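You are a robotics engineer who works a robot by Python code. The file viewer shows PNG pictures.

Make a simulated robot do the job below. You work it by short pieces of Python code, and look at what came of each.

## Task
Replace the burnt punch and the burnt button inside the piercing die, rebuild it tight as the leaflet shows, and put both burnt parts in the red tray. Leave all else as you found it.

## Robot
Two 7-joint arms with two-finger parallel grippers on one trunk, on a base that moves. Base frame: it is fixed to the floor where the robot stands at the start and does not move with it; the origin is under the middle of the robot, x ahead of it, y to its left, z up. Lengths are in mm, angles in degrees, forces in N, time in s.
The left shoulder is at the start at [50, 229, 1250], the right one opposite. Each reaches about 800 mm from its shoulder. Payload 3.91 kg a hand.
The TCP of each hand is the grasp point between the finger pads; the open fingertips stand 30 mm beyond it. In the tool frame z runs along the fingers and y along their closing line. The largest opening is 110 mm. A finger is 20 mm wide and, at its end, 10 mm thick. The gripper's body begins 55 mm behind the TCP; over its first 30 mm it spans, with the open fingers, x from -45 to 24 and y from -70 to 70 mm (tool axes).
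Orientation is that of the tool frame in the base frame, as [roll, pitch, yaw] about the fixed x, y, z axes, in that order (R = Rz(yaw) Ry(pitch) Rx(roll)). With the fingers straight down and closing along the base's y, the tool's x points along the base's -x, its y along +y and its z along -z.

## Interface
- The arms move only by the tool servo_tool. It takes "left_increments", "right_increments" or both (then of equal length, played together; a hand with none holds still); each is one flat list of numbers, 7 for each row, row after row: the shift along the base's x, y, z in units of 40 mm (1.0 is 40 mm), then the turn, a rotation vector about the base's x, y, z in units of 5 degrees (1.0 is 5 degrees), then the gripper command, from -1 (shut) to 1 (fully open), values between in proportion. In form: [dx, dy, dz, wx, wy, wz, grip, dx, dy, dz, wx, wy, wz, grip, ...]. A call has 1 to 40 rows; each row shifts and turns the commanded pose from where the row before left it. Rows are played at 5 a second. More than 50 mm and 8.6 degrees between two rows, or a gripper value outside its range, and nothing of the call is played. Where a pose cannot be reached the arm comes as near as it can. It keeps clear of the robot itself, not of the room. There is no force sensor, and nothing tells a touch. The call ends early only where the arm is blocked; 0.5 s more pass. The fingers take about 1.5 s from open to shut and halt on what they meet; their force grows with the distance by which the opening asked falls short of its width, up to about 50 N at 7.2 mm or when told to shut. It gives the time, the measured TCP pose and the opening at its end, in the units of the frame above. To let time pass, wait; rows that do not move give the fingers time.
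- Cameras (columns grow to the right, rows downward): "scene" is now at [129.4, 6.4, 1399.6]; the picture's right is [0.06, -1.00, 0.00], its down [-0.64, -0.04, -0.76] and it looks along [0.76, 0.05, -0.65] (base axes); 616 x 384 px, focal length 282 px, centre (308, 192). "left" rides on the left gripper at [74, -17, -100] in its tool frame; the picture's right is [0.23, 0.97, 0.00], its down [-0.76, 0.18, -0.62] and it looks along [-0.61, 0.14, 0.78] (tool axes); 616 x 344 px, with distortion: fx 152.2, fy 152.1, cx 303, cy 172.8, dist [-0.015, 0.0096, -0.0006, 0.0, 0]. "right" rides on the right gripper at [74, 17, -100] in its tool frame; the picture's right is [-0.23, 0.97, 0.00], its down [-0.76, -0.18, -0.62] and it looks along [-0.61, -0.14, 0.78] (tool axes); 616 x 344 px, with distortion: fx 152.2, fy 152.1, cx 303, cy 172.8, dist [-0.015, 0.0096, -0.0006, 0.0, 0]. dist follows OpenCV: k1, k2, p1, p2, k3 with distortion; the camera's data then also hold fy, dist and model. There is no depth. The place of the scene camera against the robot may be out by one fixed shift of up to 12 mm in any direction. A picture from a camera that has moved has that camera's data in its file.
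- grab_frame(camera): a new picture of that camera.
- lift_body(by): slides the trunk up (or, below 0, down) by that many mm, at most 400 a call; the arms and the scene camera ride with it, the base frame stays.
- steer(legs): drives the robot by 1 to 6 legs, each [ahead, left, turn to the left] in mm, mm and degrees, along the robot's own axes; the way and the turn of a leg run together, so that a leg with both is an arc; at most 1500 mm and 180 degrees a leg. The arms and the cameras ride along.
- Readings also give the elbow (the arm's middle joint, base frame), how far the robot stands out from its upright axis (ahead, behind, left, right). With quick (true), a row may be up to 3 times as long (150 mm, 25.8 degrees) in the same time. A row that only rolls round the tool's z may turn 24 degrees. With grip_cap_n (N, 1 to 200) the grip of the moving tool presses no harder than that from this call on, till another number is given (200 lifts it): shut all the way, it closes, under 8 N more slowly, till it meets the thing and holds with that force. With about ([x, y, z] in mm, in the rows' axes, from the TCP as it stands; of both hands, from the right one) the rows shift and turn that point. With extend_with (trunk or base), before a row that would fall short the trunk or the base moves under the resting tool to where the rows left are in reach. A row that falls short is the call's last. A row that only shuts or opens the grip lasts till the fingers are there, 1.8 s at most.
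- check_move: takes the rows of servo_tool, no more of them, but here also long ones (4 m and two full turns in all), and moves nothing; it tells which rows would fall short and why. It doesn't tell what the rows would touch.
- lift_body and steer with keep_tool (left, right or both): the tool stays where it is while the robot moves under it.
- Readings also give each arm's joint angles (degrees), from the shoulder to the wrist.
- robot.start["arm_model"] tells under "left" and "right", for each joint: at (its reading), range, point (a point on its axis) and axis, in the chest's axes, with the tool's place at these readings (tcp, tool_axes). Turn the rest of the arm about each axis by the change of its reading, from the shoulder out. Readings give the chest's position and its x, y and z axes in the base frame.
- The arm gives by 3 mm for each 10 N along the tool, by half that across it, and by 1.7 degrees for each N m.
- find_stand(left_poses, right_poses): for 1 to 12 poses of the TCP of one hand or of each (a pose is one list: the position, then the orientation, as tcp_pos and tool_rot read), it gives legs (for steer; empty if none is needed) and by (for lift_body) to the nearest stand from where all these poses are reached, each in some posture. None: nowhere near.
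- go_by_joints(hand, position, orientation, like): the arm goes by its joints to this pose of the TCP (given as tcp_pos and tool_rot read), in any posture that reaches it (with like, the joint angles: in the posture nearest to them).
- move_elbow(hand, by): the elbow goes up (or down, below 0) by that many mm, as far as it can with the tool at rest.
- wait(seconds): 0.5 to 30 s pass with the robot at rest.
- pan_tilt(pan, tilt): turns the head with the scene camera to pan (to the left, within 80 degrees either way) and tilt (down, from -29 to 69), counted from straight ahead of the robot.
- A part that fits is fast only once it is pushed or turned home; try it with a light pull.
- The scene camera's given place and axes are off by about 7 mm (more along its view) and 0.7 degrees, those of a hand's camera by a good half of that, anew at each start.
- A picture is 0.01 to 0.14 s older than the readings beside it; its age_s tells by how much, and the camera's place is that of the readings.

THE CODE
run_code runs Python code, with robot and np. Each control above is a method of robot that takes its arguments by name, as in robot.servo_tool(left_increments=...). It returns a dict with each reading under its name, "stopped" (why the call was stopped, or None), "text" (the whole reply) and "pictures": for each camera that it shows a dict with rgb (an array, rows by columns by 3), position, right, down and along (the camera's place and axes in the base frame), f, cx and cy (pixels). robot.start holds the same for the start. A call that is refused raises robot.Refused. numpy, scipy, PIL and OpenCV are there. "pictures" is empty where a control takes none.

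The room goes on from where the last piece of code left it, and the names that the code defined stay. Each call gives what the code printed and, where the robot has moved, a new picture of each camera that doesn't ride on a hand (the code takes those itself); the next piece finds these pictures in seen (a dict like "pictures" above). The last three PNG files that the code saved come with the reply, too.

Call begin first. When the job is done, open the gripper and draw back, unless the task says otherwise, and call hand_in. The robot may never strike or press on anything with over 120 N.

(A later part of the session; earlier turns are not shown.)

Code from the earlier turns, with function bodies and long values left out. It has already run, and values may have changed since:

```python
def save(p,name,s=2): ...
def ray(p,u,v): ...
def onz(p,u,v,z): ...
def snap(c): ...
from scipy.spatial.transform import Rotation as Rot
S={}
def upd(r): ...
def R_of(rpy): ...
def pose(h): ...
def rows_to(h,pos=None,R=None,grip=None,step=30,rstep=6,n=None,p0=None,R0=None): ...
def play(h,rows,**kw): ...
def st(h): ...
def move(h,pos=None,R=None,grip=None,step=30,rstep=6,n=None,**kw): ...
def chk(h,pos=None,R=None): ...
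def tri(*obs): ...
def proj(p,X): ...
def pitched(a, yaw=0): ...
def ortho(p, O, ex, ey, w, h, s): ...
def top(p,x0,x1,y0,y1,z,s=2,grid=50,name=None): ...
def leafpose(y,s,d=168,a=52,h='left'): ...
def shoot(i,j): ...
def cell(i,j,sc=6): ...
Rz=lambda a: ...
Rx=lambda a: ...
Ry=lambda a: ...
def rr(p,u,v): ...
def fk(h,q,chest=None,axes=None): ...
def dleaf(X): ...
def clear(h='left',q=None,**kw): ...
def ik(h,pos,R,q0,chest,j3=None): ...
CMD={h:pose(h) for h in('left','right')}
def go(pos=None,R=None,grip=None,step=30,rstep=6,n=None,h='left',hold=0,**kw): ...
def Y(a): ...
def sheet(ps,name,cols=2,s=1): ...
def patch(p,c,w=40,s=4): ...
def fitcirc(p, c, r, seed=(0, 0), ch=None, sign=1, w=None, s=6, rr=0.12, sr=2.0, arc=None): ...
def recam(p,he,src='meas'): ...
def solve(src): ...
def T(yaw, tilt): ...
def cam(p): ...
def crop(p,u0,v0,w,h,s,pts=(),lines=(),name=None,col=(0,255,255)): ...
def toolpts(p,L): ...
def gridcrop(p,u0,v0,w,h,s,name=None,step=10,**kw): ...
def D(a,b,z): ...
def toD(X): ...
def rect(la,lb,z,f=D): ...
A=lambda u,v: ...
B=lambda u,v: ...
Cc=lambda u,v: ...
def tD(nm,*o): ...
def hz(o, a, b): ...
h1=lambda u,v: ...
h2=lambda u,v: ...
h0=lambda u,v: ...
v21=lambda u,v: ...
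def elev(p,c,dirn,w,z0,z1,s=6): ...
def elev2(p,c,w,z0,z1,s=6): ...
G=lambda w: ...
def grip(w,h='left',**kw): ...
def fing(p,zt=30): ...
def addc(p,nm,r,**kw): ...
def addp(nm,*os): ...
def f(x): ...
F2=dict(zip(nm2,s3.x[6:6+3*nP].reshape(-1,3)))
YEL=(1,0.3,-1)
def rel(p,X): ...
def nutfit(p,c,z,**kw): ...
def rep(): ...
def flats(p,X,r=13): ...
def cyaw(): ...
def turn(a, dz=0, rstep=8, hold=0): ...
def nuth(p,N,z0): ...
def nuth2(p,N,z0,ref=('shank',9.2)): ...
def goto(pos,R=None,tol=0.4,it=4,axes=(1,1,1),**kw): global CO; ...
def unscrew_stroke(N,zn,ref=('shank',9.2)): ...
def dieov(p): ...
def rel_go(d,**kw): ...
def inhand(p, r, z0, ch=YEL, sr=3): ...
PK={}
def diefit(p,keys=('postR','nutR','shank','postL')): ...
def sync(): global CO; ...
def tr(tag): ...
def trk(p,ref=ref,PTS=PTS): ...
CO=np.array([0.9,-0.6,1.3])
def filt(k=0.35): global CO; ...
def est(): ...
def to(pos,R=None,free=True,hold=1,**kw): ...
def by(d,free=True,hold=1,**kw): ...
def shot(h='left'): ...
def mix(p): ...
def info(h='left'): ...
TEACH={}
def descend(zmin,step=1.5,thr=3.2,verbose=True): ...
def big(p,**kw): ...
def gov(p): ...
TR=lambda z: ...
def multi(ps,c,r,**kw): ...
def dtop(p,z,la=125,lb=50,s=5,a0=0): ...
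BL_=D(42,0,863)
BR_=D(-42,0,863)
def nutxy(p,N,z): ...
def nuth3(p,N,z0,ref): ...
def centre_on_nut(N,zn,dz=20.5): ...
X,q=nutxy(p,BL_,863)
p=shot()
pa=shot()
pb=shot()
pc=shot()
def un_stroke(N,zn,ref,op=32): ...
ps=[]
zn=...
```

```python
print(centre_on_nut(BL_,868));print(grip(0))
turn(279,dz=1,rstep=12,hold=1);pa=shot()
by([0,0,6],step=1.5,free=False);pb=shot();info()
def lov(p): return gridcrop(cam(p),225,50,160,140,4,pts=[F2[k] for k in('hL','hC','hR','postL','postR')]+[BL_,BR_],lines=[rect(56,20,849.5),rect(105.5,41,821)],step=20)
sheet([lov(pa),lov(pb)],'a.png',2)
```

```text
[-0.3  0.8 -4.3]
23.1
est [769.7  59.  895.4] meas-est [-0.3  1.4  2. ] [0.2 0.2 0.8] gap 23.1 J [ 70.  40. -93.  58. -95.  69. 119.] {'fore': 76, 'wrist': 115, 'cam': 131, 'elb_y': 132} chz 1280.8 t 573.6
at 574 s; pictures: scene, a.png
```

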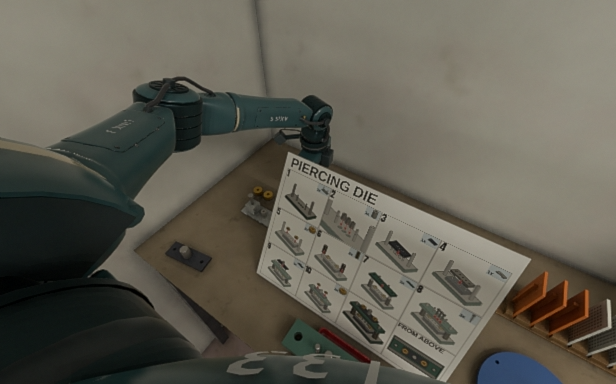

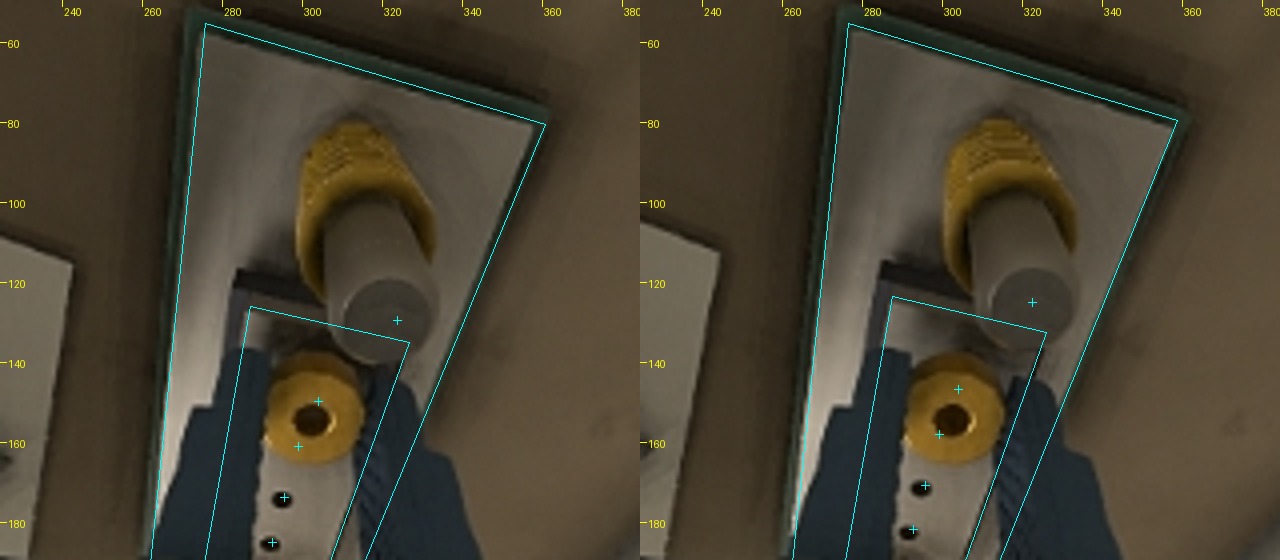

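```python
def filt(k=0.35):
    global CO
    pm,Rm=pose('left')
    CO=CO+k*((pm-CMD['left'][0])-CO)
    w=(Rm*CMD['left'][1].inv()).as_rotvec()
    CMD['left']=(CMD['left'][0],Rot.from_rotvec(0.25*w)*CMD['left'][1])
by([0,0,14],step=3);by([0,0,45],step=10);to([*est()[:2],975],Y(279))
to([735,190,960],Y(279));to([580,220,930],Y(279));to([580,220,860],Y(279));to([580,220,843],Y(279));info()
print(descend(830))
by([0,0,3],free=False);PK['nBL']=est().copy();print(grip(36));pa=shot()
by([0,0,25],step=8);to([580,200,950],Y(279));to([735,180,975],Y(279));to(D(-42,0,965),Y(279));grip(34)
turn(60,rstep=16);to(D(-42,0,950),Y(60));info()
r=upd(robot.move_elbow(hand='left',by=40));filt();info()
to(D(-42,0,905),Y(60),step=10);info()
p=shot();X,q=nutxy(p,BR_,863);print((X-est()).round(1),q,flats(p,X))
sheet([big(pa),big(p,lines=fing(p),pts=[BR_])],'a.png',2)
```

```text
est [579.6 220.1 843.5] meas-est [-0.6  0.3  0.8] [0.1 0.  0. ] gap 23.1 J [ 58.  75. -98.  83. -95.  50. 110.] {'fore': 177, 'wrist': 170, 'cam': 242, 'elb_y': 243} chz 1281.5 t 581.9
[(842.0, 843.0), (840.5, 840.5), (839.0, 838.3), (837.5, 836.6), (836.0, 835.5), (834.5, 835.2), (833.0, 835.2), (831.5, 835.2)]
(np.float64(835.2), np.float64(3.7))
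36.2
est [783.6 -23.5 949.9] meas-est [-0.2 -1.3 -0.1] [0.3 0.  0.1] gap 33.7 J [ 77.  34. -94.  64. -95.  75. -89.] {'fore': 116, 'wrist': 128, 'cam': 106, 'elb_y': 106} chz 1283.2 t 598.0
est [783.4 -23.7 949.6] meas-est [-0.2 -0.5 -0.7] [ 0.1 -0.1  0.1] gap 33.7 J [  88.   32. -114.   64.  -81.   66.  -89.] {'fore': 129, 'wrist': 128, 'cam': 106, 'elb_y': 99} chz 1276.4 t 599.2
est [783.4 -23.  905.3] meas-est [-0.5 -0.5  0.5] [ 0.1 -0.2  0.1] gap 33.7 J [  82.   30. -114.   59.  -81.   62.  -91.] {'fore': 94, 'wrist': 128, 'cam': 118, 'elb_y': 87} chz 1276.4 t 600.5
[  0.7   1.  -42.3] 4.75797203277267 (np.float64(0.26639595439320374), {6: np.float64(0.05), 8: np.float64(0.03), 10: np.float64(0.07), 12: np.float64(0.09), 16: np.float64(0.05)})
at 601 s; pictures: scene, a.png
```

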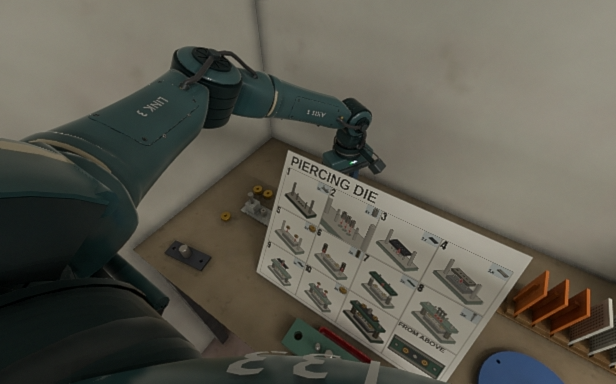

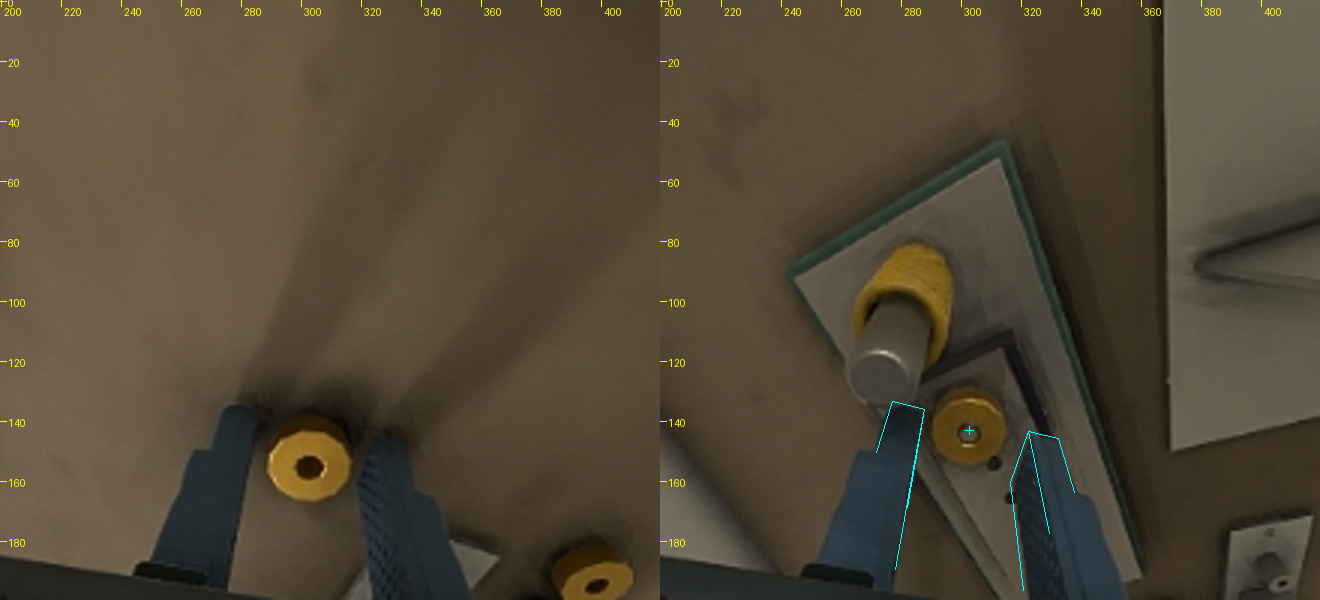

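```python
by((X-est())*[1,1,0]);to([*est()[:2],884],Y(60),step=5);info()
zn=863;ps=[]
for k in range(7):
    ps.append(un_stroke(BR_,zn,'postR'));zn=min(zn+1,868)
sheet([gridcrop(cam(p),265,115,80,70,4,pts=[BR_],step=20) for p in ps],'a.png',4);info()
```

```text
est [784.1 -21.9 883.9] meas-est [ 0.4  0.6 -0.2] [-0.4  0.1  0.2] gap 33.7 J [  79.   28. -114.   55.  -81.   61.  -94.] {'fore': 79, 'wrist': 130, 'cam': 130, 'elb_y': 80} chz 1276.4 t 602.6
[-0.1 -0.9 -0.4] 24.8 24.7 (864.9, 2.5, array([-2.6,  0.1])) 1277.0 613.1
[-1.2 -0.6 -2.1] 23.2 23.2 (866.6, 2.4, array([-2.5, -0.7])) 1277.5 624.1
[ 0.5 -0.3 -0.7] 24.6 24.6 (866.1, 0.2, array([-0.9, -0. ])) 1277.2 634.9
[-0.3  0.2 -1. ] 24.3 24.3 (867.6, 2.1, array([-2.1, -0.1])) 1277.0 645.3
[ 1.  -0.2 -1.8] 23.0 23.0 (868.2, 1.7, array([-2.5, -0.3])) 1273.4 656.4
[-0.9 -0.2 -0.8] 24.4 24.4 (868.5, 1.8, array([-1.9,  0.2])) 1278.6 667.1
[ 0.1 -0.1 -1.8] 24.5 24.5 (869.4, 1.8, array([-2.3, -0.2])) 1274.6 678.1
est [783.5 -22.8 889.4] meas-est [-0.   0.  -0.9] [-0.1  0.  -0.3] gap 32.3 J [  79.   29. -111.   57.  -83.   63.  -93.] {'fore': 81, 'wrist': 128, 'cam': 125, 'elb_y': 85} chz 1274.6 t 678.1
at 678 s; pictures: scene, a.png
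```

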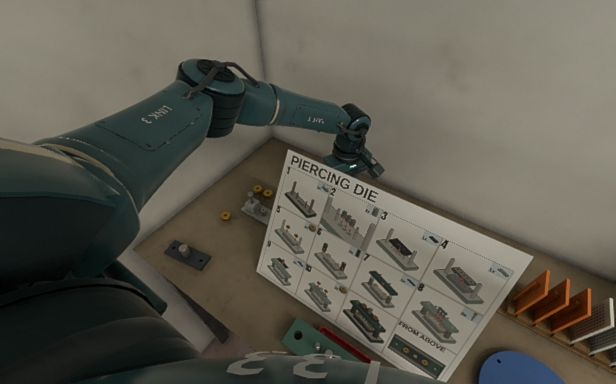

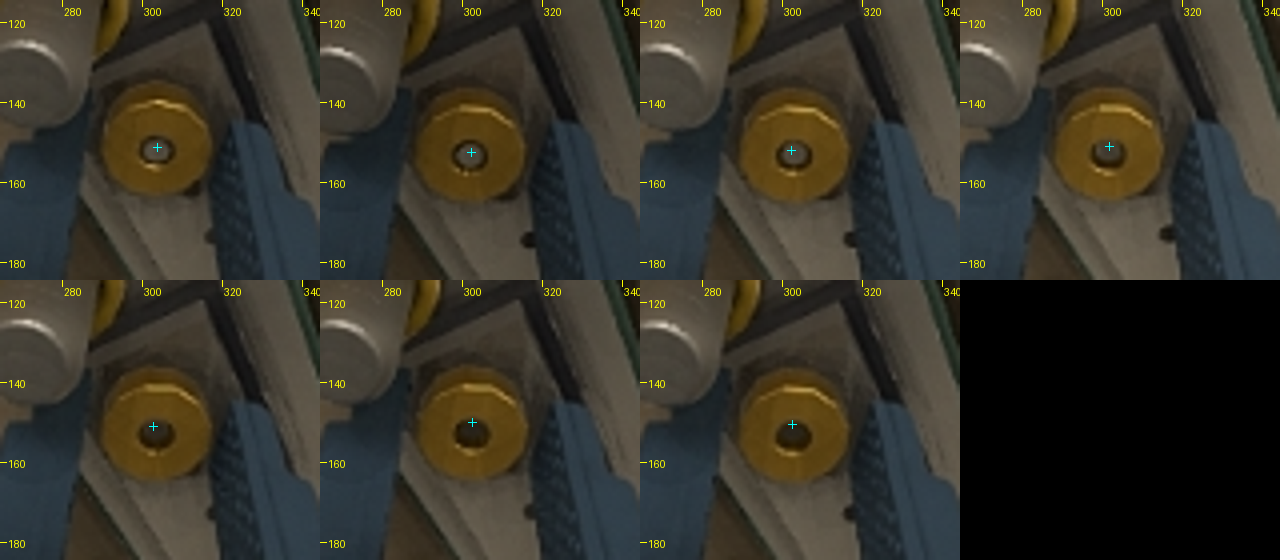

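```python
print(centre_on_nut(BR_,868.5));print(grip(0))
turn(279,dz=1,rstep=12,hold=1);pa=shot()
by([0,0,6],step=1.5,free=False);pb=shot();info()
sheet([lov(pa),lov(pb)],'a.png',2)
```

```text
[-0.2 -0.1 -0.4]
23.0
est [783.4 -22.6 896.1] meas-est [-0.5 -1.2  0.2] [ 0.1 -0.   0.1] gap 23.0 J [  84.   28. -121.   58.  -76.   59.  127.] {'fore': 93, 'wrist': 128, 'cam': 116, 'elb_y': 80} chz 1274.2 t 684.7
at 685 s; pictures: scene, a.png
```

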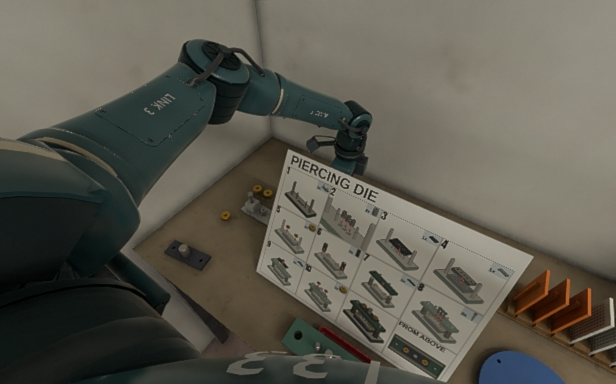

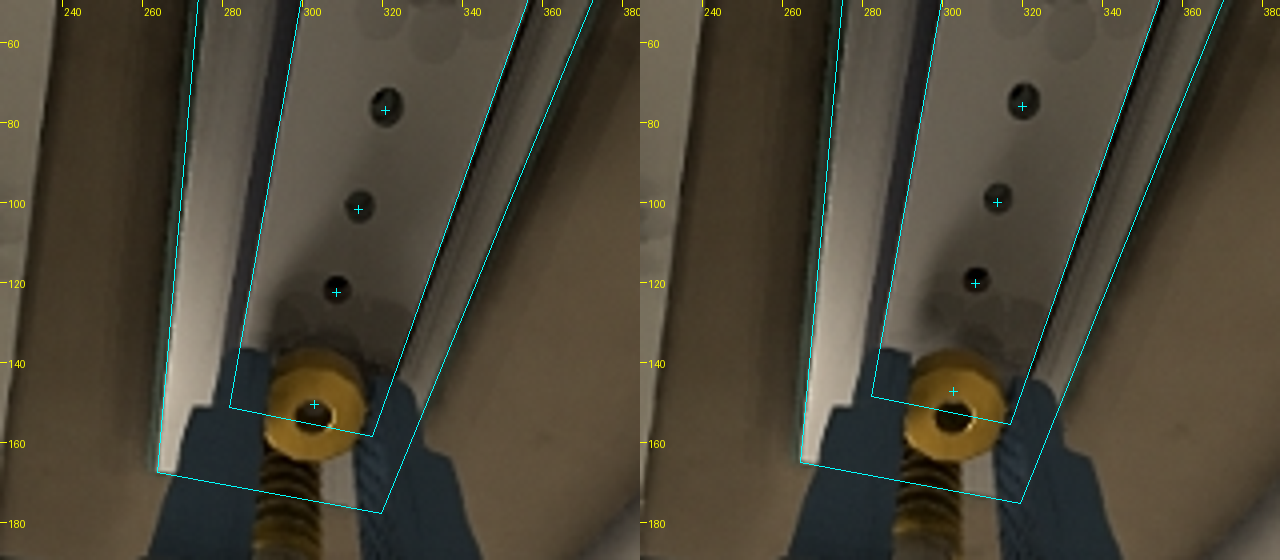

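```python
by([0,0,14],step=3);by([0,0,45],step=10);to([*est()[:2],975],Y(279))
to([735,190,965],Y(279));to([580,182,930],Y(279));to([580,182,860],Y(279));to([580,182,843],Y(279));info()
print(descend(830))
by([0,0,3],free=False);PK['nBR']=est().copy();print(grip(36));pa=shot()
by([0,0,25],step=8);to([580,190,950],Y(279));to([735,180,975],Y(279));to(D(0,0,965),Y(279));grip(56)
r=upd(robot.lift_body(by=8));print(r['stopped']);sync();filt();filt();info()
to(D(0,0,930),Y(279),step=10);to(D(0,0,890),Y(279),step=10);info()
pb=shot()
def holes(p,z=849.5,As=(-19,0,19),r=3.1,**kw):
    o=[]
    for a in As:
        X,R,q=fitcirc(cam(p),D(a,0,z),r,sign=-1,rr=.2,**kw);o.append((toD(X)[:2]-[a,0]).round(1).tolist()+[round(float(q),1)])
    return o
print(holes(pb))
sheet([big(pa),lov(pb).resize((660,600))],'a.png',2)
```

```text
est [579.7 182.2 843.2] meas-est [-0.6  0.4  0.4] [-0.1 -0.1  0. ] gap 23.0 J [  78.   71. -124.   88.  -94.   45.  119.] {'fore': 143, 'wrist': 133, 'cam': 206, 'elb_y': 237} chz 1280.8 t 694.1
[(841.7, 841.8), (840.2, 840.3), (838.7, 838.7), (837.2, 835.8), (835.7, 835.4), (834.2, 835.3), (832.7, 835.3), (831.2, 835.3)]
(np.float64(835.3), np.float64(4.1))
36.3
None
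est [776.7  18.9 961.8] meas-est [0. 0. 0.] [0.2 0.1 0. ] gap 56.2 J [  86.   38. -110.   65.  -83.   68.  126.] {'fore': 134, 'wrist': 121, 'cam': 101, 'elb_y': 125} chz 1284.8 t 707.1
est [777.4  18.6 890.5] meas-est [ 0.6 -0.2  0.8] [-0.1  0.1 -0. ] gap 56.2 J [  78.   33. -110.   56.  -83.   62.  122.] {'fore': 80, 'wrist': 122, 'cam': 121, 'elb_y': 104} chz 1284.8 t 710.4
[[1.6, -0.8, 8.1], [1.4, -0.7, 8.1], [1.2, -0.8, 7.4]]
at 710 s; pictures: scene, a.png
```

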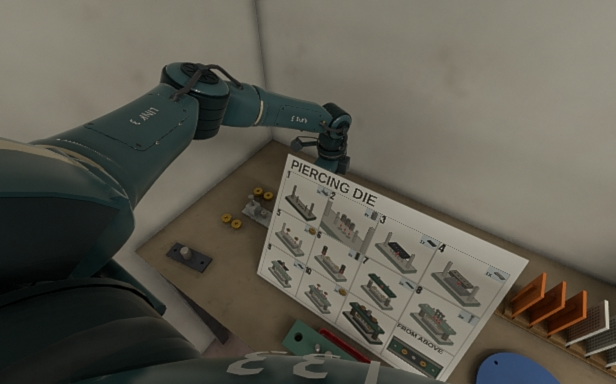

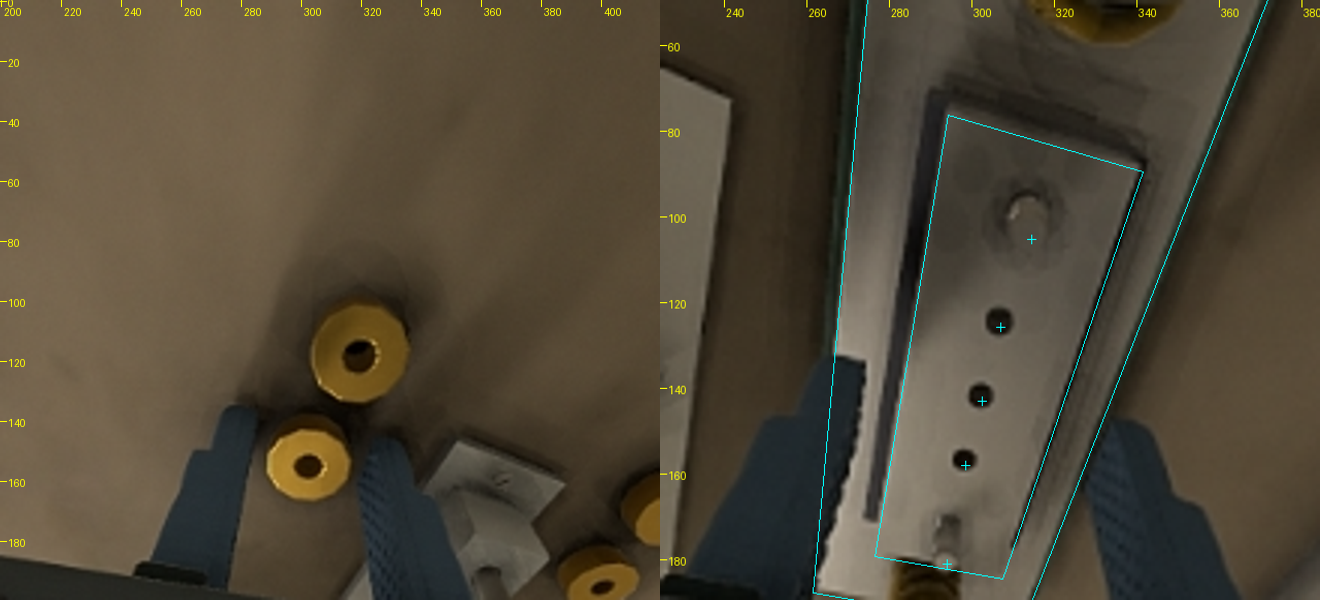

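```python
def dD(a,b,z=0): return D(a,b,z)-D(0,0,0)
by(dD(1.4,-0.75,869.3-est()[2]),step=6,free=False);p=shot();print(holes(p),toD(est()));info()
print(grip(0));TEACH['s0']=shot();print(holes(TEACH['s0']))
by([0,0,10],step=1.5,free=False);TEACH['s10']=shot();info()
by([0,0,20],step=2.5,free=False);TEACH['s30']=shot();info()
sheet([lov(TEACH[k]) for k in('s0','s10','s30')],'a.png',2)
```

```text
[[1.3, -1.0, 8.9], [1.1, -1.0, 8.7], [1.0, -0.9, 8.1]] [ 1.200e+00 -5.000e-01  8.693e+02]
est [776.5  19.9 869.3] meas-est [-0.2  1.   0.9] [-0.1  0.1 -0. ] gap 56.2 J [  75.   32. -110.   52.  -83.   60.  120.] {'fore': 63, 'wrist': 121, 'cam': 131, 'elb_y': 96} chz 1284.8 t 711.5
39.6
[[0.3, -0.6, 8.3], [0.3, -0.6, 8.1], [0.2, -0.5, 7.5]]
est [776.5  19.9 879.3] meas-est [0.7 1.5 0.9] [-0.1  0.1 -0. ] gap 39.6 J [  76.   33. -110.   54.  -83.   61.  121.] {'fore': 70, 'wrist': 121, 'cam': 127, 'elb_y': 102} chz 1284.8 t 714.6
est [776.5  19.9 899.3] meas-est [0.9 0.3 0.1] [-0.1  0.1 -0. ] gap 39.6 J [  78.   34. -110.   58.  -84.   63.  122.] {'fore': 86, 'wrist': 122, 'cam': 117, 'elb_y': 109} chz 1284.8 t 716.4
at 716 s; pictures: scene, a.png
```

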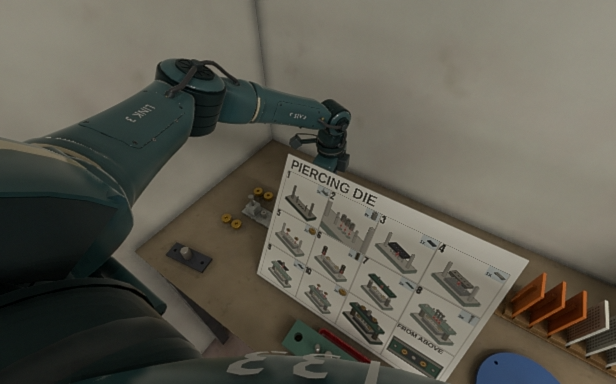

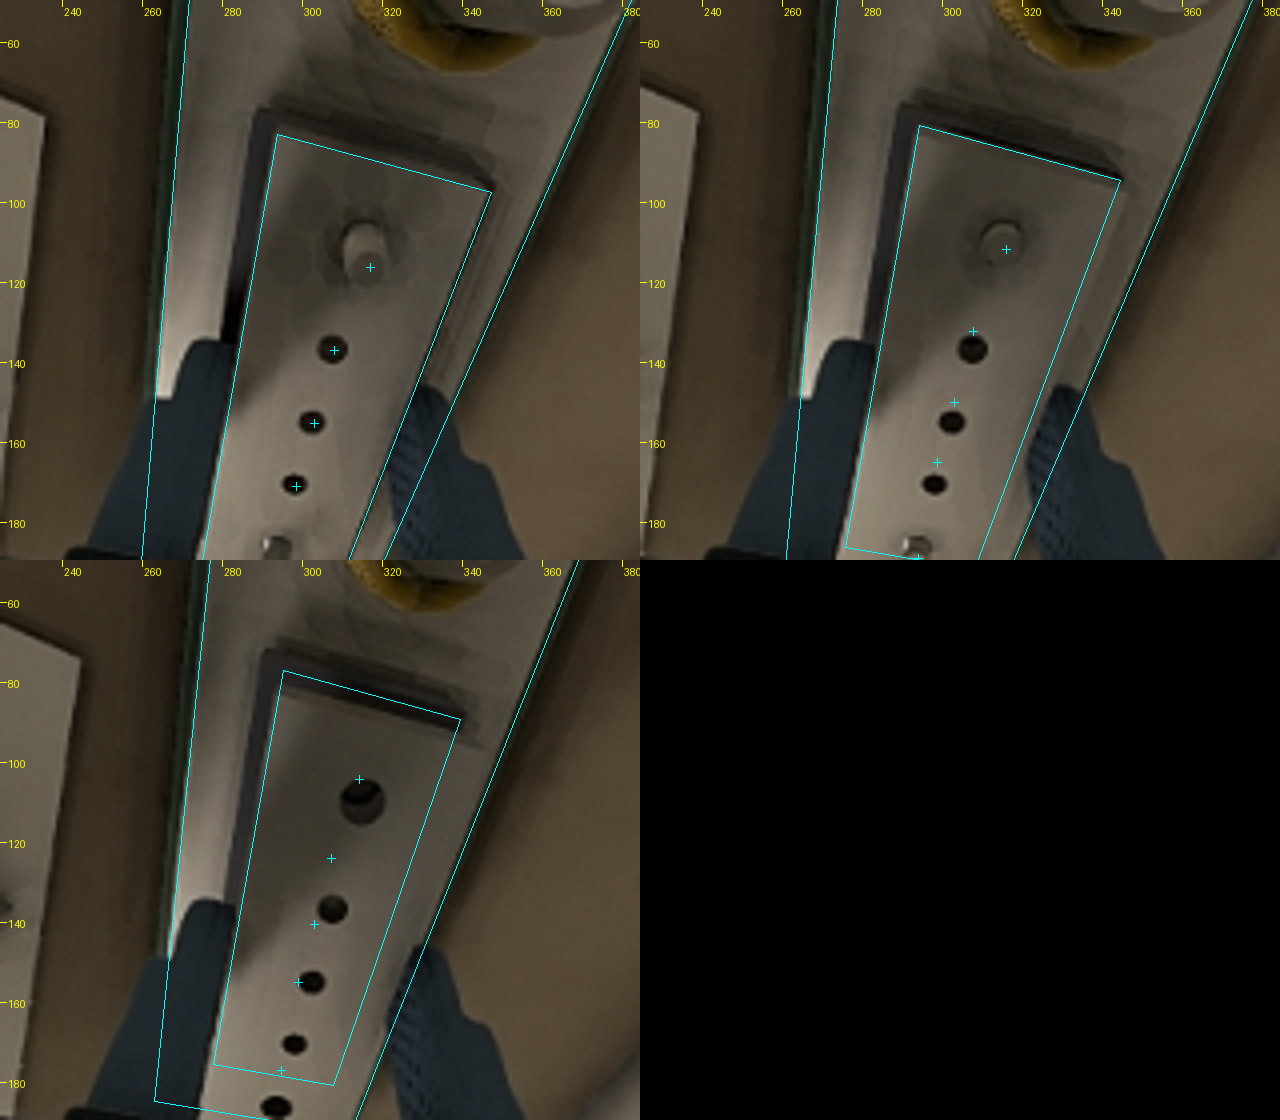

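```python
by([0,0,70],step=10);to([735,190,965],Y(279));to([540,170,940],Y(279));to([520,125,870],Y(279));to([520,125,842],Y(279),step=10);info()
print(descend(826))
by([0,0,3],free=False);PK['str']=est().copy();print(grip(54));TEACH['sP']=shot()
by([0,0,25],step=8);to([540,170,940],Y(279));to([735,180,975],Y(279));to(D(0,0,965),Y(279));grip(64)
r=upd(robot.move_elbow(hand='left',by=40));filt();filt();info()
to(D(0,0,930),Y(279),step=10);to(D(0,0,880),Y(279),step=10);info()
pb=shot()
sheet([gridcrop(cam(pb),225,50,160,140,7,lines=[rect(57,24,837)],step=20)],'a.png',1)
```

```text
est [519.7 124.8 841.8] meas-est [-0.5 -0.3 -0.5] [ 0.1 -0.1 -0. ] gap 39.6 J [  71.   76. -120.  106. -113.   46.  139.] {'fore': 128, 'wrist': 88, 'cam': 166, 'elb_y': 247} chz 1286.0 t 724.6
[(840.3, 840.7), (838.8, 837.9), (837.3, 836.7), (835.8, 835.4), (834.3, 834.0), (832.8, 834.0), (831.3, 833.9), (829.8, 833.9)]
(np.float64(833.9), np.float64(4.1))
54.1
est [777.4  17.7 963.9] meas-est [ 0.2 -0.5 -0.4] [ 0. -0.  0.] gap 63.8 J [  96.   34. -130.   66.  -68.   60.  123.] {'fore': 144, 'wrist': 122, 'cam': 102, 'elb_y': 110} chz 1281.6 t 738.5
est [776.6  18.7 879.8] meas-est [-1.   0.1 -0.5] [ 0.1 -0.1  0.1] gap 63.8 J [  84.   31. -125.   57.  -71.   56.  121.] {'fore': 79, 'wrist': 121, 'cam': 126, 'elb_y': 95} chz 1274.0 t 741.3
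at 741 s; pictures: scene, a.png
```

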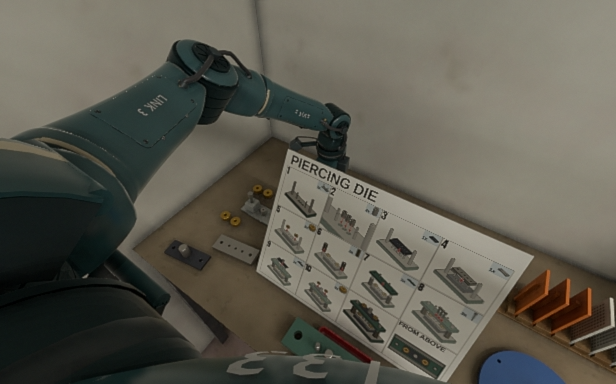

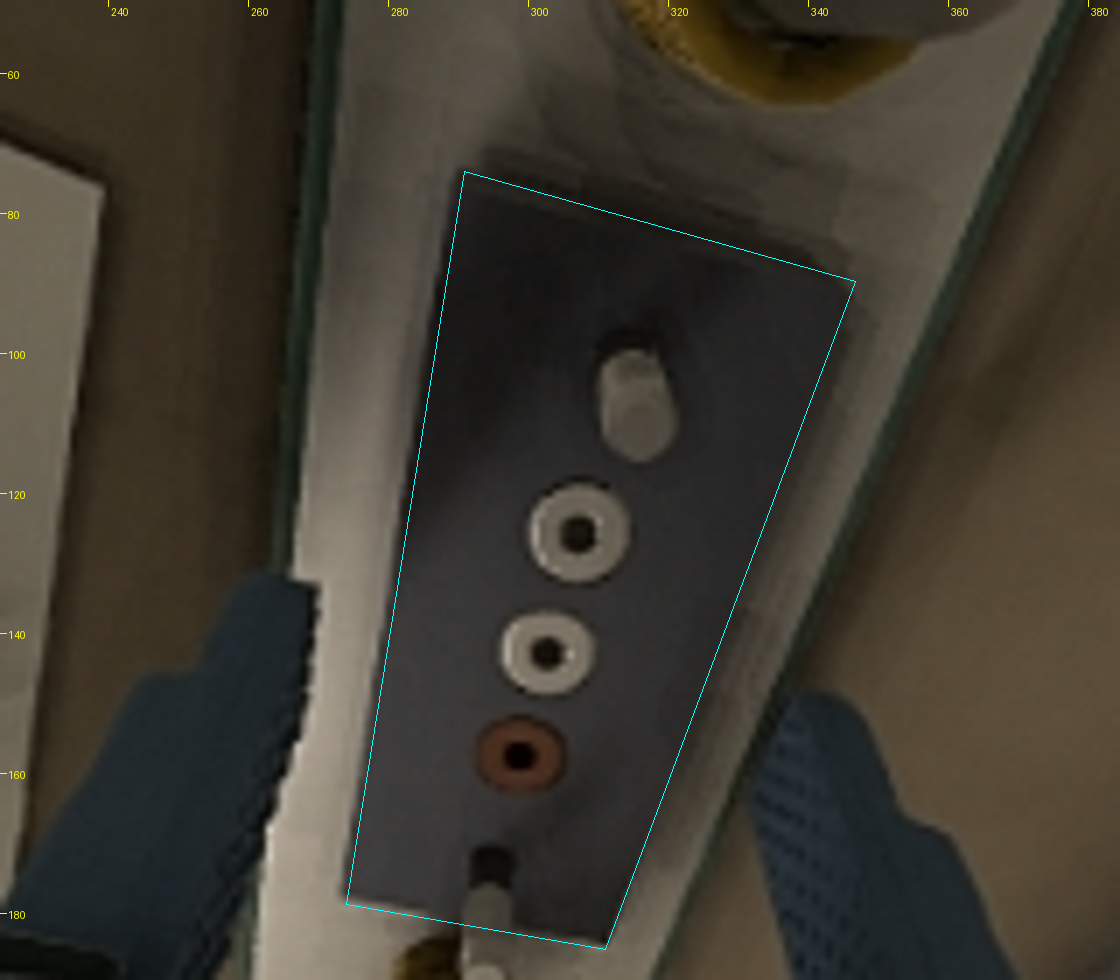

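```python
def btns(p,z=837,As=(-19,0,19),r=2.6):
    return holes(p,z,As,r)
h_=btns(pb);print(h_)
o=np.mean(np.array(h_)[:,:2],0);tgt=D(o[0],o[1],854)
by(tgt-est(),step=5,free=False);p=shot();h_=btns(p);print(h_,toD(est()));info()
o=np.mean(np.array(h_)[:,:2],0);by(D(o[0],o[1],854)-est(),free=False)
print(grip(0));TEACH['d0']=shot();print(btns(TEACH['d0']),toD(est()))
by([0,0,8],step=1.0,free=False);TEACH['d8']=shot();info()
def dov(p): return gridcrop(cam(p),225,50,160,140,4,pts=[D(a,0,837) for a in(-19,0,19)]+[BL_,BR_],lines=[rect(105.5,41,821)],step=20)
sheet([dov(TEACH[k]) for k in('d0','d8')],'a.png',2)
```

```text
[[0.0, -0.6, 5.5], [-0.2, -0.5, 7.8], [-0.4, -0.6, 7.7]]
[[-0.6, -0.5, 5.0], [-0.6, -0.5, 8.1], [-0.8, -0.4, 7.8]] [-2.00e-01 -6.00e-01  8.54e+02]
est [776.6  18.4 854. ] meas-est [ 0.5 -0.7 -0.4] [ 0.1 -0.1  0.1] gap 63.8 J [  80.   29. -124.   52.  -71.   54.  119.] {'fore': 60, 'wrist': 122, 'cam': 139, 'elb_y': 85} chz 1274.0 t 743.0
49.9
[[-0.4, -0.7, 5.3], [-0.3, -0.7, 8.3], [-0.3, -0.6, 8.2]] [-7.00e-01 -5.00e-01  8.54e+02]
est [776.7  18.  862. ] meas-est [0.3 1.4 0.1] [ 0.1 -0.1 -0. ] gap 49.9 J [  81.   30. -125.   54.  -71.   55.  120.] {'fore': 66, 'wrist': 122, 'cam': 135, 'elb_y': 88} chz 1274.0 t 746.8
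at 747 s; pictures: scene, a.png
```

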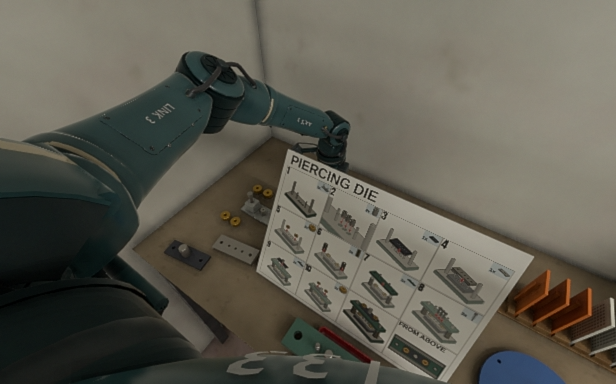

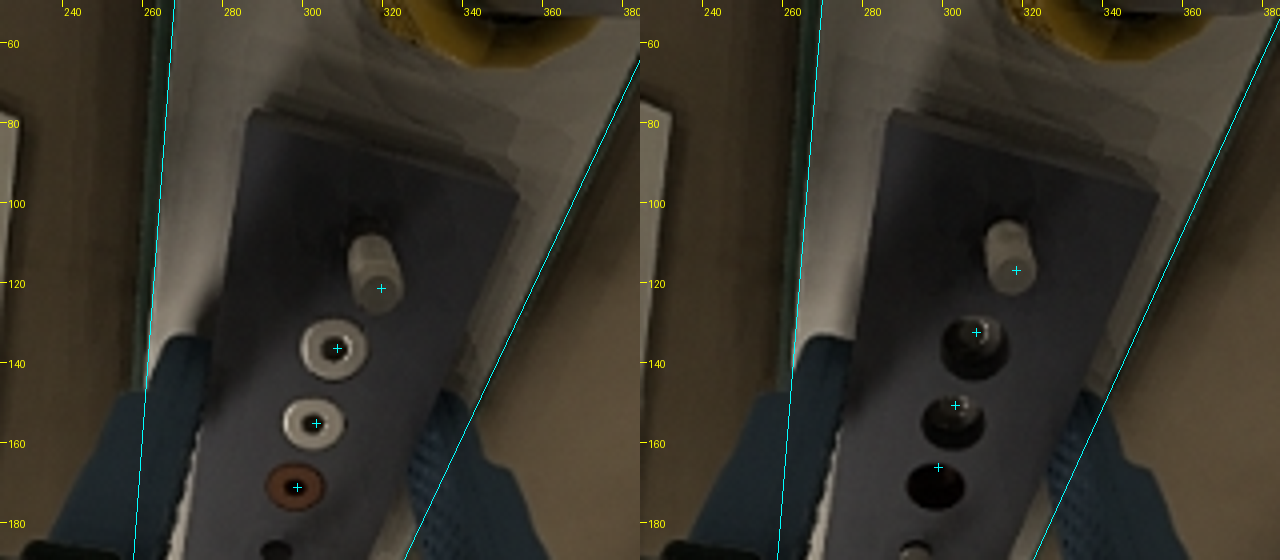

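```python
by([0,0,14],step=1.5,free=False);TEACH['d22']=shot()
by([0,0,16],step=2,free=False);TEACH['d38']=shot()
by([0,0,12],step=2,free=False);TEACH['d50']=shot();info()
by([0,0,65],step=10);to([735,190,968],Y(279));to([540,170,940],Y(279));to([436,80,890],Y(279));to([436,80,843],Y(279),step=10);info()
print(descend(826))
by([0,0,3],free=False);PK['die']=est().copy();print(grip(62));TEACH['dP']=shot()
by([0,0,25],step=8);to([450,120,930],Y(279));to([560,180,950],Y(279));to([735,180,975],Y(279));to(D(0,0,965),Y(279));grip(30)
r=upd(robot.move_elbow(hand='left',by=40));filt();filt();info()
to(D(0,0,930),Y(279),step=10);to(D(-10,0,885),Y(279),step=10);info()
B1=shot()
sheet([dov(TEACH[k]) for k in('d22','d38','d50')]+[dov(B1)],'a.png',2)
```

```text
est [776.7  18.  904. ] meas-est [ 2.6  0.9 -0.7] [ 0.1 -0.1  0.1] gap 49.9 J [  87.   33. -125.   60.  -72.   58.  122.] {'fore': 97, 'wrist': 122, 'cam': 115, 'elb_y': 103} chz 1274.0 t 752.7
est [436.   79.8 842.5] meas-est [ 0.  -0.3 -0.9] [-0.   0.2  0.1] gap 49.9 J [  72.   81. -130.  123. -132.   47.  159.] {'fore': 177, 'wrist': 121, 'cam': 182, 'elb_y': 254} chz 1279.7 t 761.6
[(841.0, 841.0), (839.5, 839.1), (838.0, 838.8), (836.5, 835.9), (835.0, 835.8), (833.5, 834.9), (832.0, 834.9), (830.5, 834.8)]
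(np.float64(834.8), np.float64(4.3))
61.9
est [776.9  19.8 963.6] meas-est [-0.1  0.4 -0.6] [-0.   0.  -0.1] gap 30.0 J [  90.   37. -117.   66.  -78.   66.  125.] {'fore': 138, 'wrist': 120, 'cam': 100, 'elb_y': 123} chz 1282.2 t 777.2
est [778.3   8.9 885. ] meas-est [-0.6  0.1  0. ] [-0.1  0.1 -0.2] gap 30.0 J [  80.   31. -117.   56.  -78.   59.  122.] {'fore': 79, 'wrist': 122, 'cam': 122, 'elb_y': 94} chz 1282.1 t 780.3
at 780 s; pictures: scene, a.png
```

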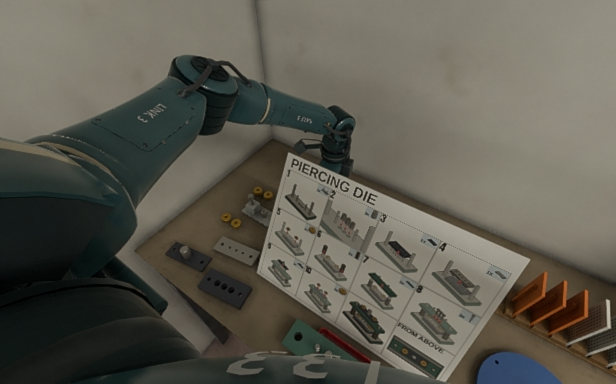

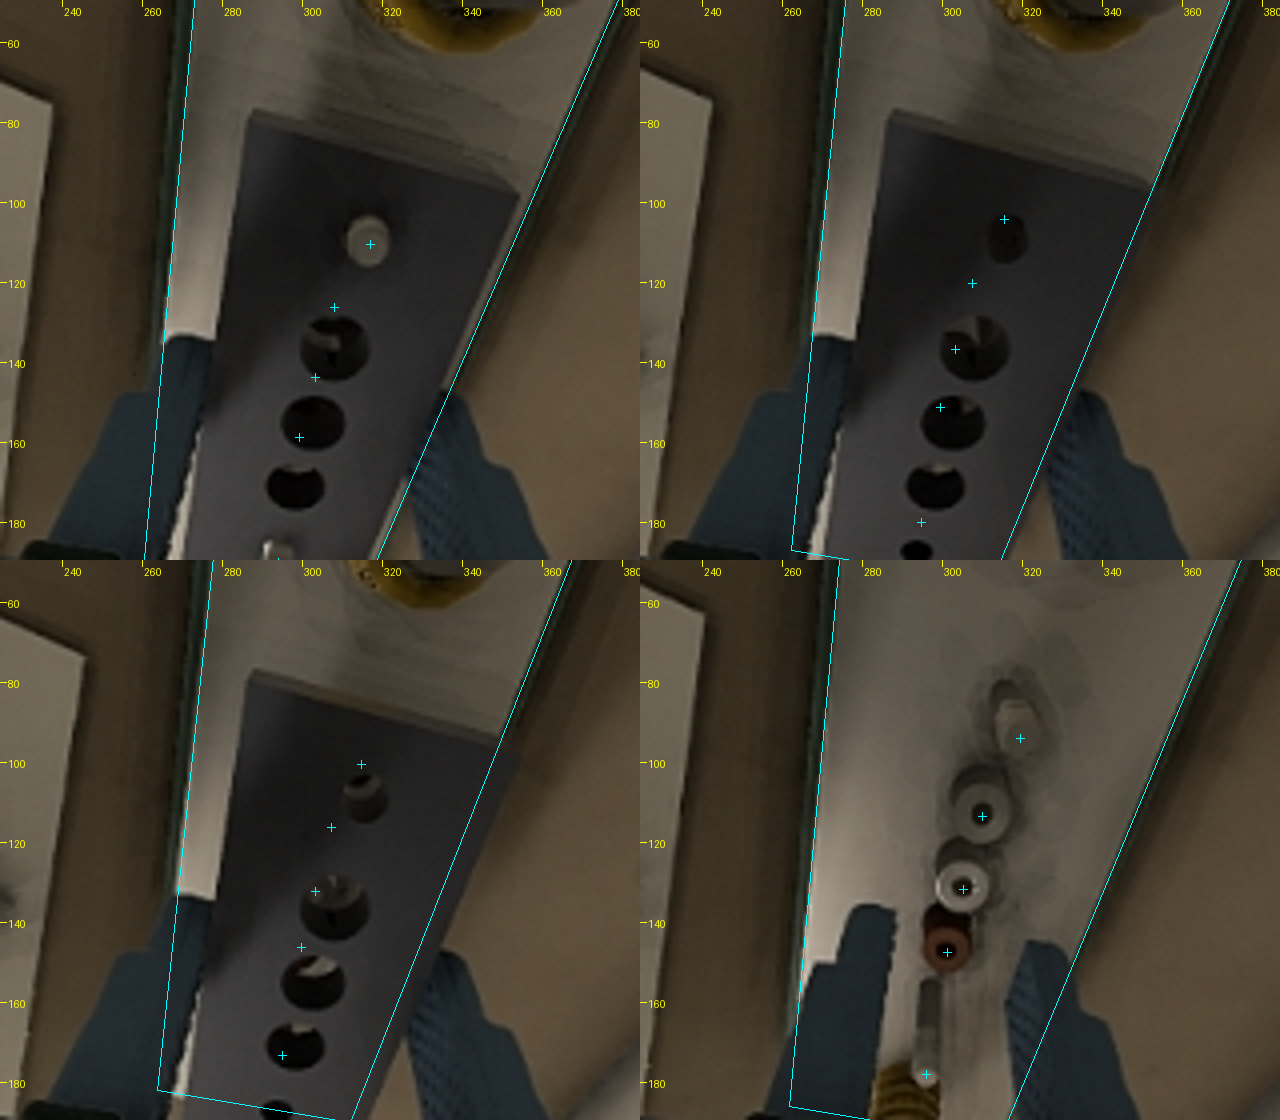

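```python
h_=btns(B1);print(h_)
o=np.mean(np.array(h_)[:,:2],0)
by(D(-19+o[0],o[1],870)-est(),step=5,free=False);p=shot();h_=btns(p);print(h_,toD(est()))
o=np.mean(np.array(h_)[:,:2],0)
by(D(-19+o[0],o[1],855.5)-est(),step=4,free=False);TEACH['b_open']=p=shot();h_=btns(p);print(h_,toD(est()));info()
print(grip(0,grip_cap_n=25));TEACH['b0']=shot();print(btns(TEACH['b0']))
by([0,0,8],step=1.5,free=False);TEACH['b8']=shot()
by([0,0,16],step=3,free=False);TEACH['b24']=shot();info()
def bov(p): return gridcrop(cam(p),260,95,90,90,7,pts=[D(a,0,837) for a in(-19,0,19)]+[D(-19,0,821)],step=20)
sheet([bov(TEACH[k]) for k in('b_open','b0','b8','b24')],'a.png',2)
```

```text
[[0.4, -0.4, 5.1], [0.5, -0.4, 7.4], [0.5, -0.2, 6.1]]
[[0.0, -0.7, 4.9], [-0.0, -0.7, 6.6], [0.0, -0.6, 5.7]] [-1.85e+01 -3.00e-01  8.70e+02]
[[0.9, -0.1, 4.8], [0.8, 0.0, 6.4], [0.8, 0.1, 5.5]] [-1.900e+01 -7.000e-01  8.555e+02]
est [ 7.794e+02 -2.000e-01  8.555e+02] meas-est [-0.6 -1.   0. ] [-0.1  0.1 -0.2] gap 30.0 J [  76.   28. -116.   50.  -78.   57.  121.] {'fore': 57, 'wrist': 123, 'cam': 135, 'elb_y': 77} chz 1282.1 t 782.6
13.0
[[0.1, -0.7, 3.4], [0.4, -0.3, 4.7], [0.3, -0.3, 5.4]]
est [ 7.794e+02 -2.000e-01  8.795e+02] meas-est [-0.   0.1 -0.6] [-0.1 -0.  -0.1] gap 13.0 J [  79.   30. -116.   55.  -79.   59.  123.] {'fore': 75, 'wrist': 122, 'cam': 123, 'elb_y': 89} chz 1282.1 t 787.0
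at 787 s; pictures: scene, a.png
```

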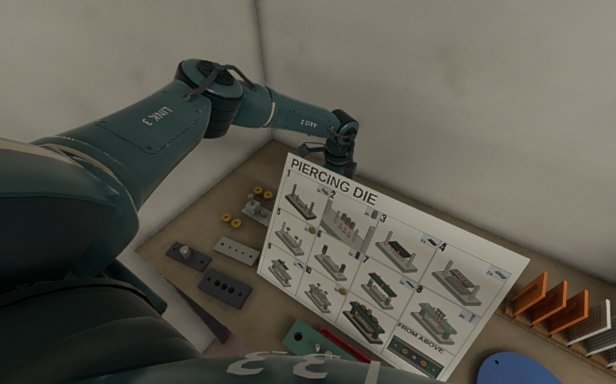

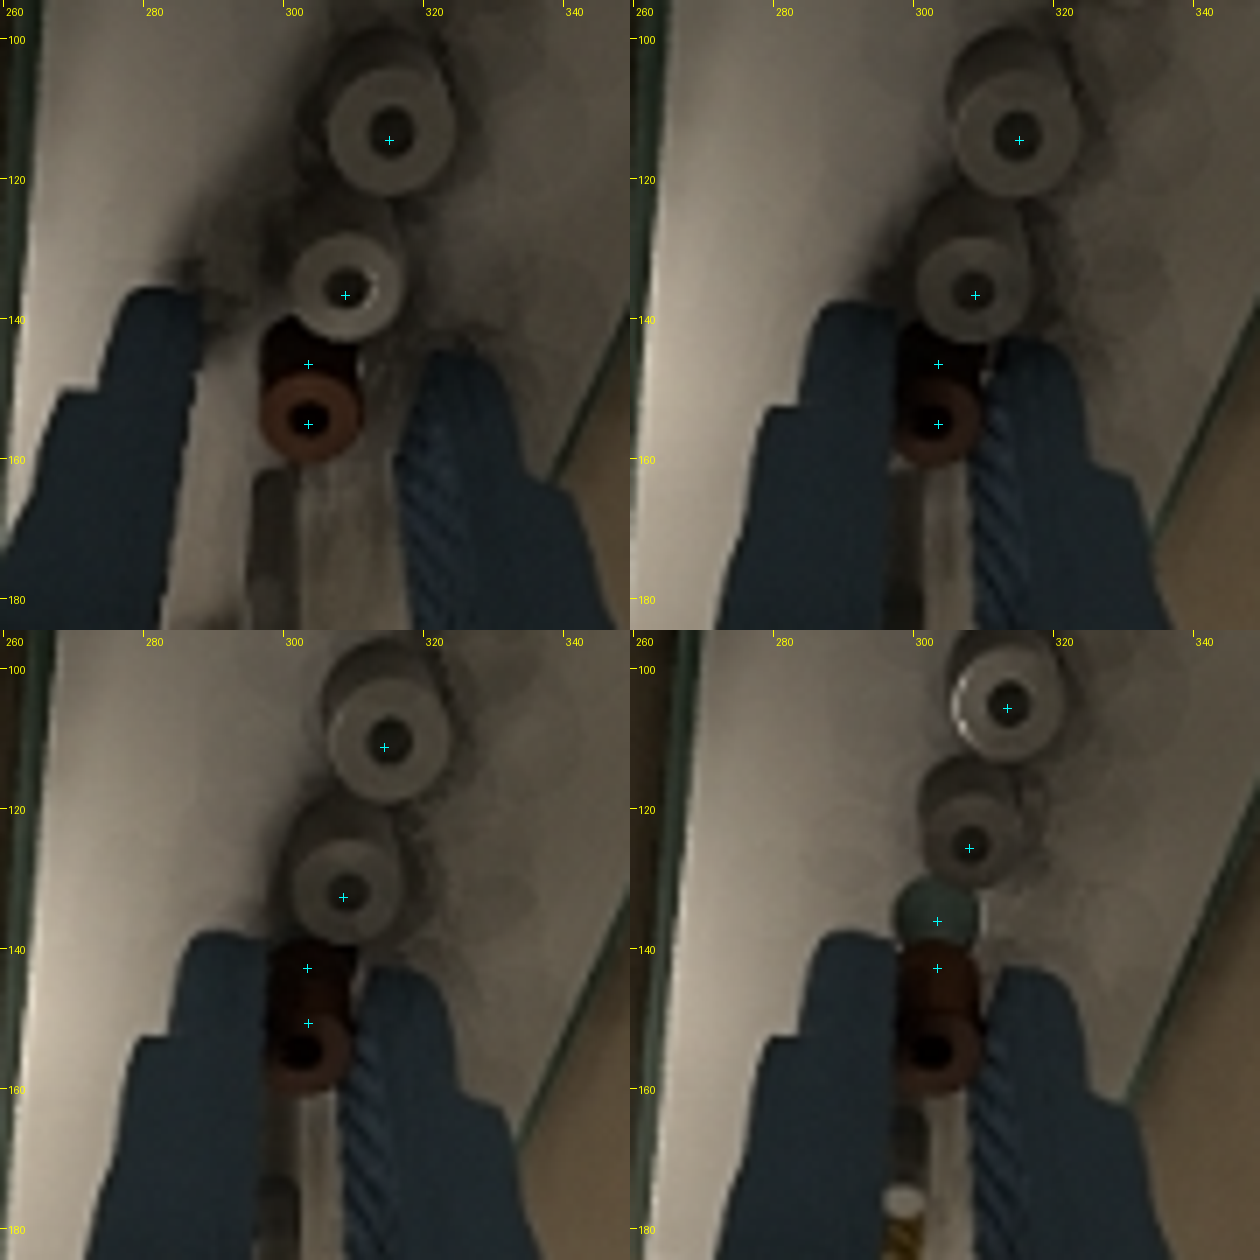

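```python
by([0,0,88],step=12);to([735,170,965],Y(279));to([590,135,930],Y(279));to([590,135,870],Y(279));to([590,135,847],Y(279),step=8);info()
print(descend(833,thr=2.6))
by([0,0,2.5],free=False);PK['burnt']=est().copy();print(grip(30));pa=shot()
by([0,0,30],step=6);to([644.7,139.5,885],Y(279));to([644.7,139.5,865],Y(279),step=8)
SB=F2['sb']
def sbfit(p):
    X,R,q=fitcirc(cam(p),SB,2.6,sign=-1,rr=.2,sr=3);return X,round(R,1),round(q,1)
pb=shot();X,R,q=sbfit(pb);print(X-est(),R,q)
by([*(X-est())[:2],844.6-est()[2]],step=4,free=False);pc=shot();X,R,q=sbfit(pc);print(X-est(),R,q);info()
sheet([bov(pa),bov(pb),bov(pc)],'a.png',2)
```

```text
est [590.5 135.4 847.3] meas-est [0.8 0.7 0.5] [ 0.  -0.1 -0.1] gap 13.0 J [  80.   68. -124.   93.  -99.   46.  130.] {'fore': 97, 'wrist': 85, 'cam': 157, 'elb_y': 228} chz 1280.3 t 794.3
[(845.8, 844.6), (844.3, 844.0), (842.8, 843.6), (841.3, 839.7), (839.8, 840.3), (838.3, 839.4), (836.8, 839.4)]
(np.float64(839.4), np.float64(2.6))
30.1
[ -1.31223972   0.90475356 -38.81674673] 2.6 5.6
[ -0.18968074  -1.08376633 -18.45174673] 2.6 6.0
est [643.1 140.3 844.6] meas-est [ 0.8 -0.4  1.1] [ 0.  -0.1 -0.1] gap 30.1 J [  76.   60. -119.   80.  -90.   48.  121.] {'fore': 91, 'wrist': 91, 'cam': 164, 'elb_y': 208} chz 1285.1 t 804.1
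at 804 s; pictures: scene, a.png
```

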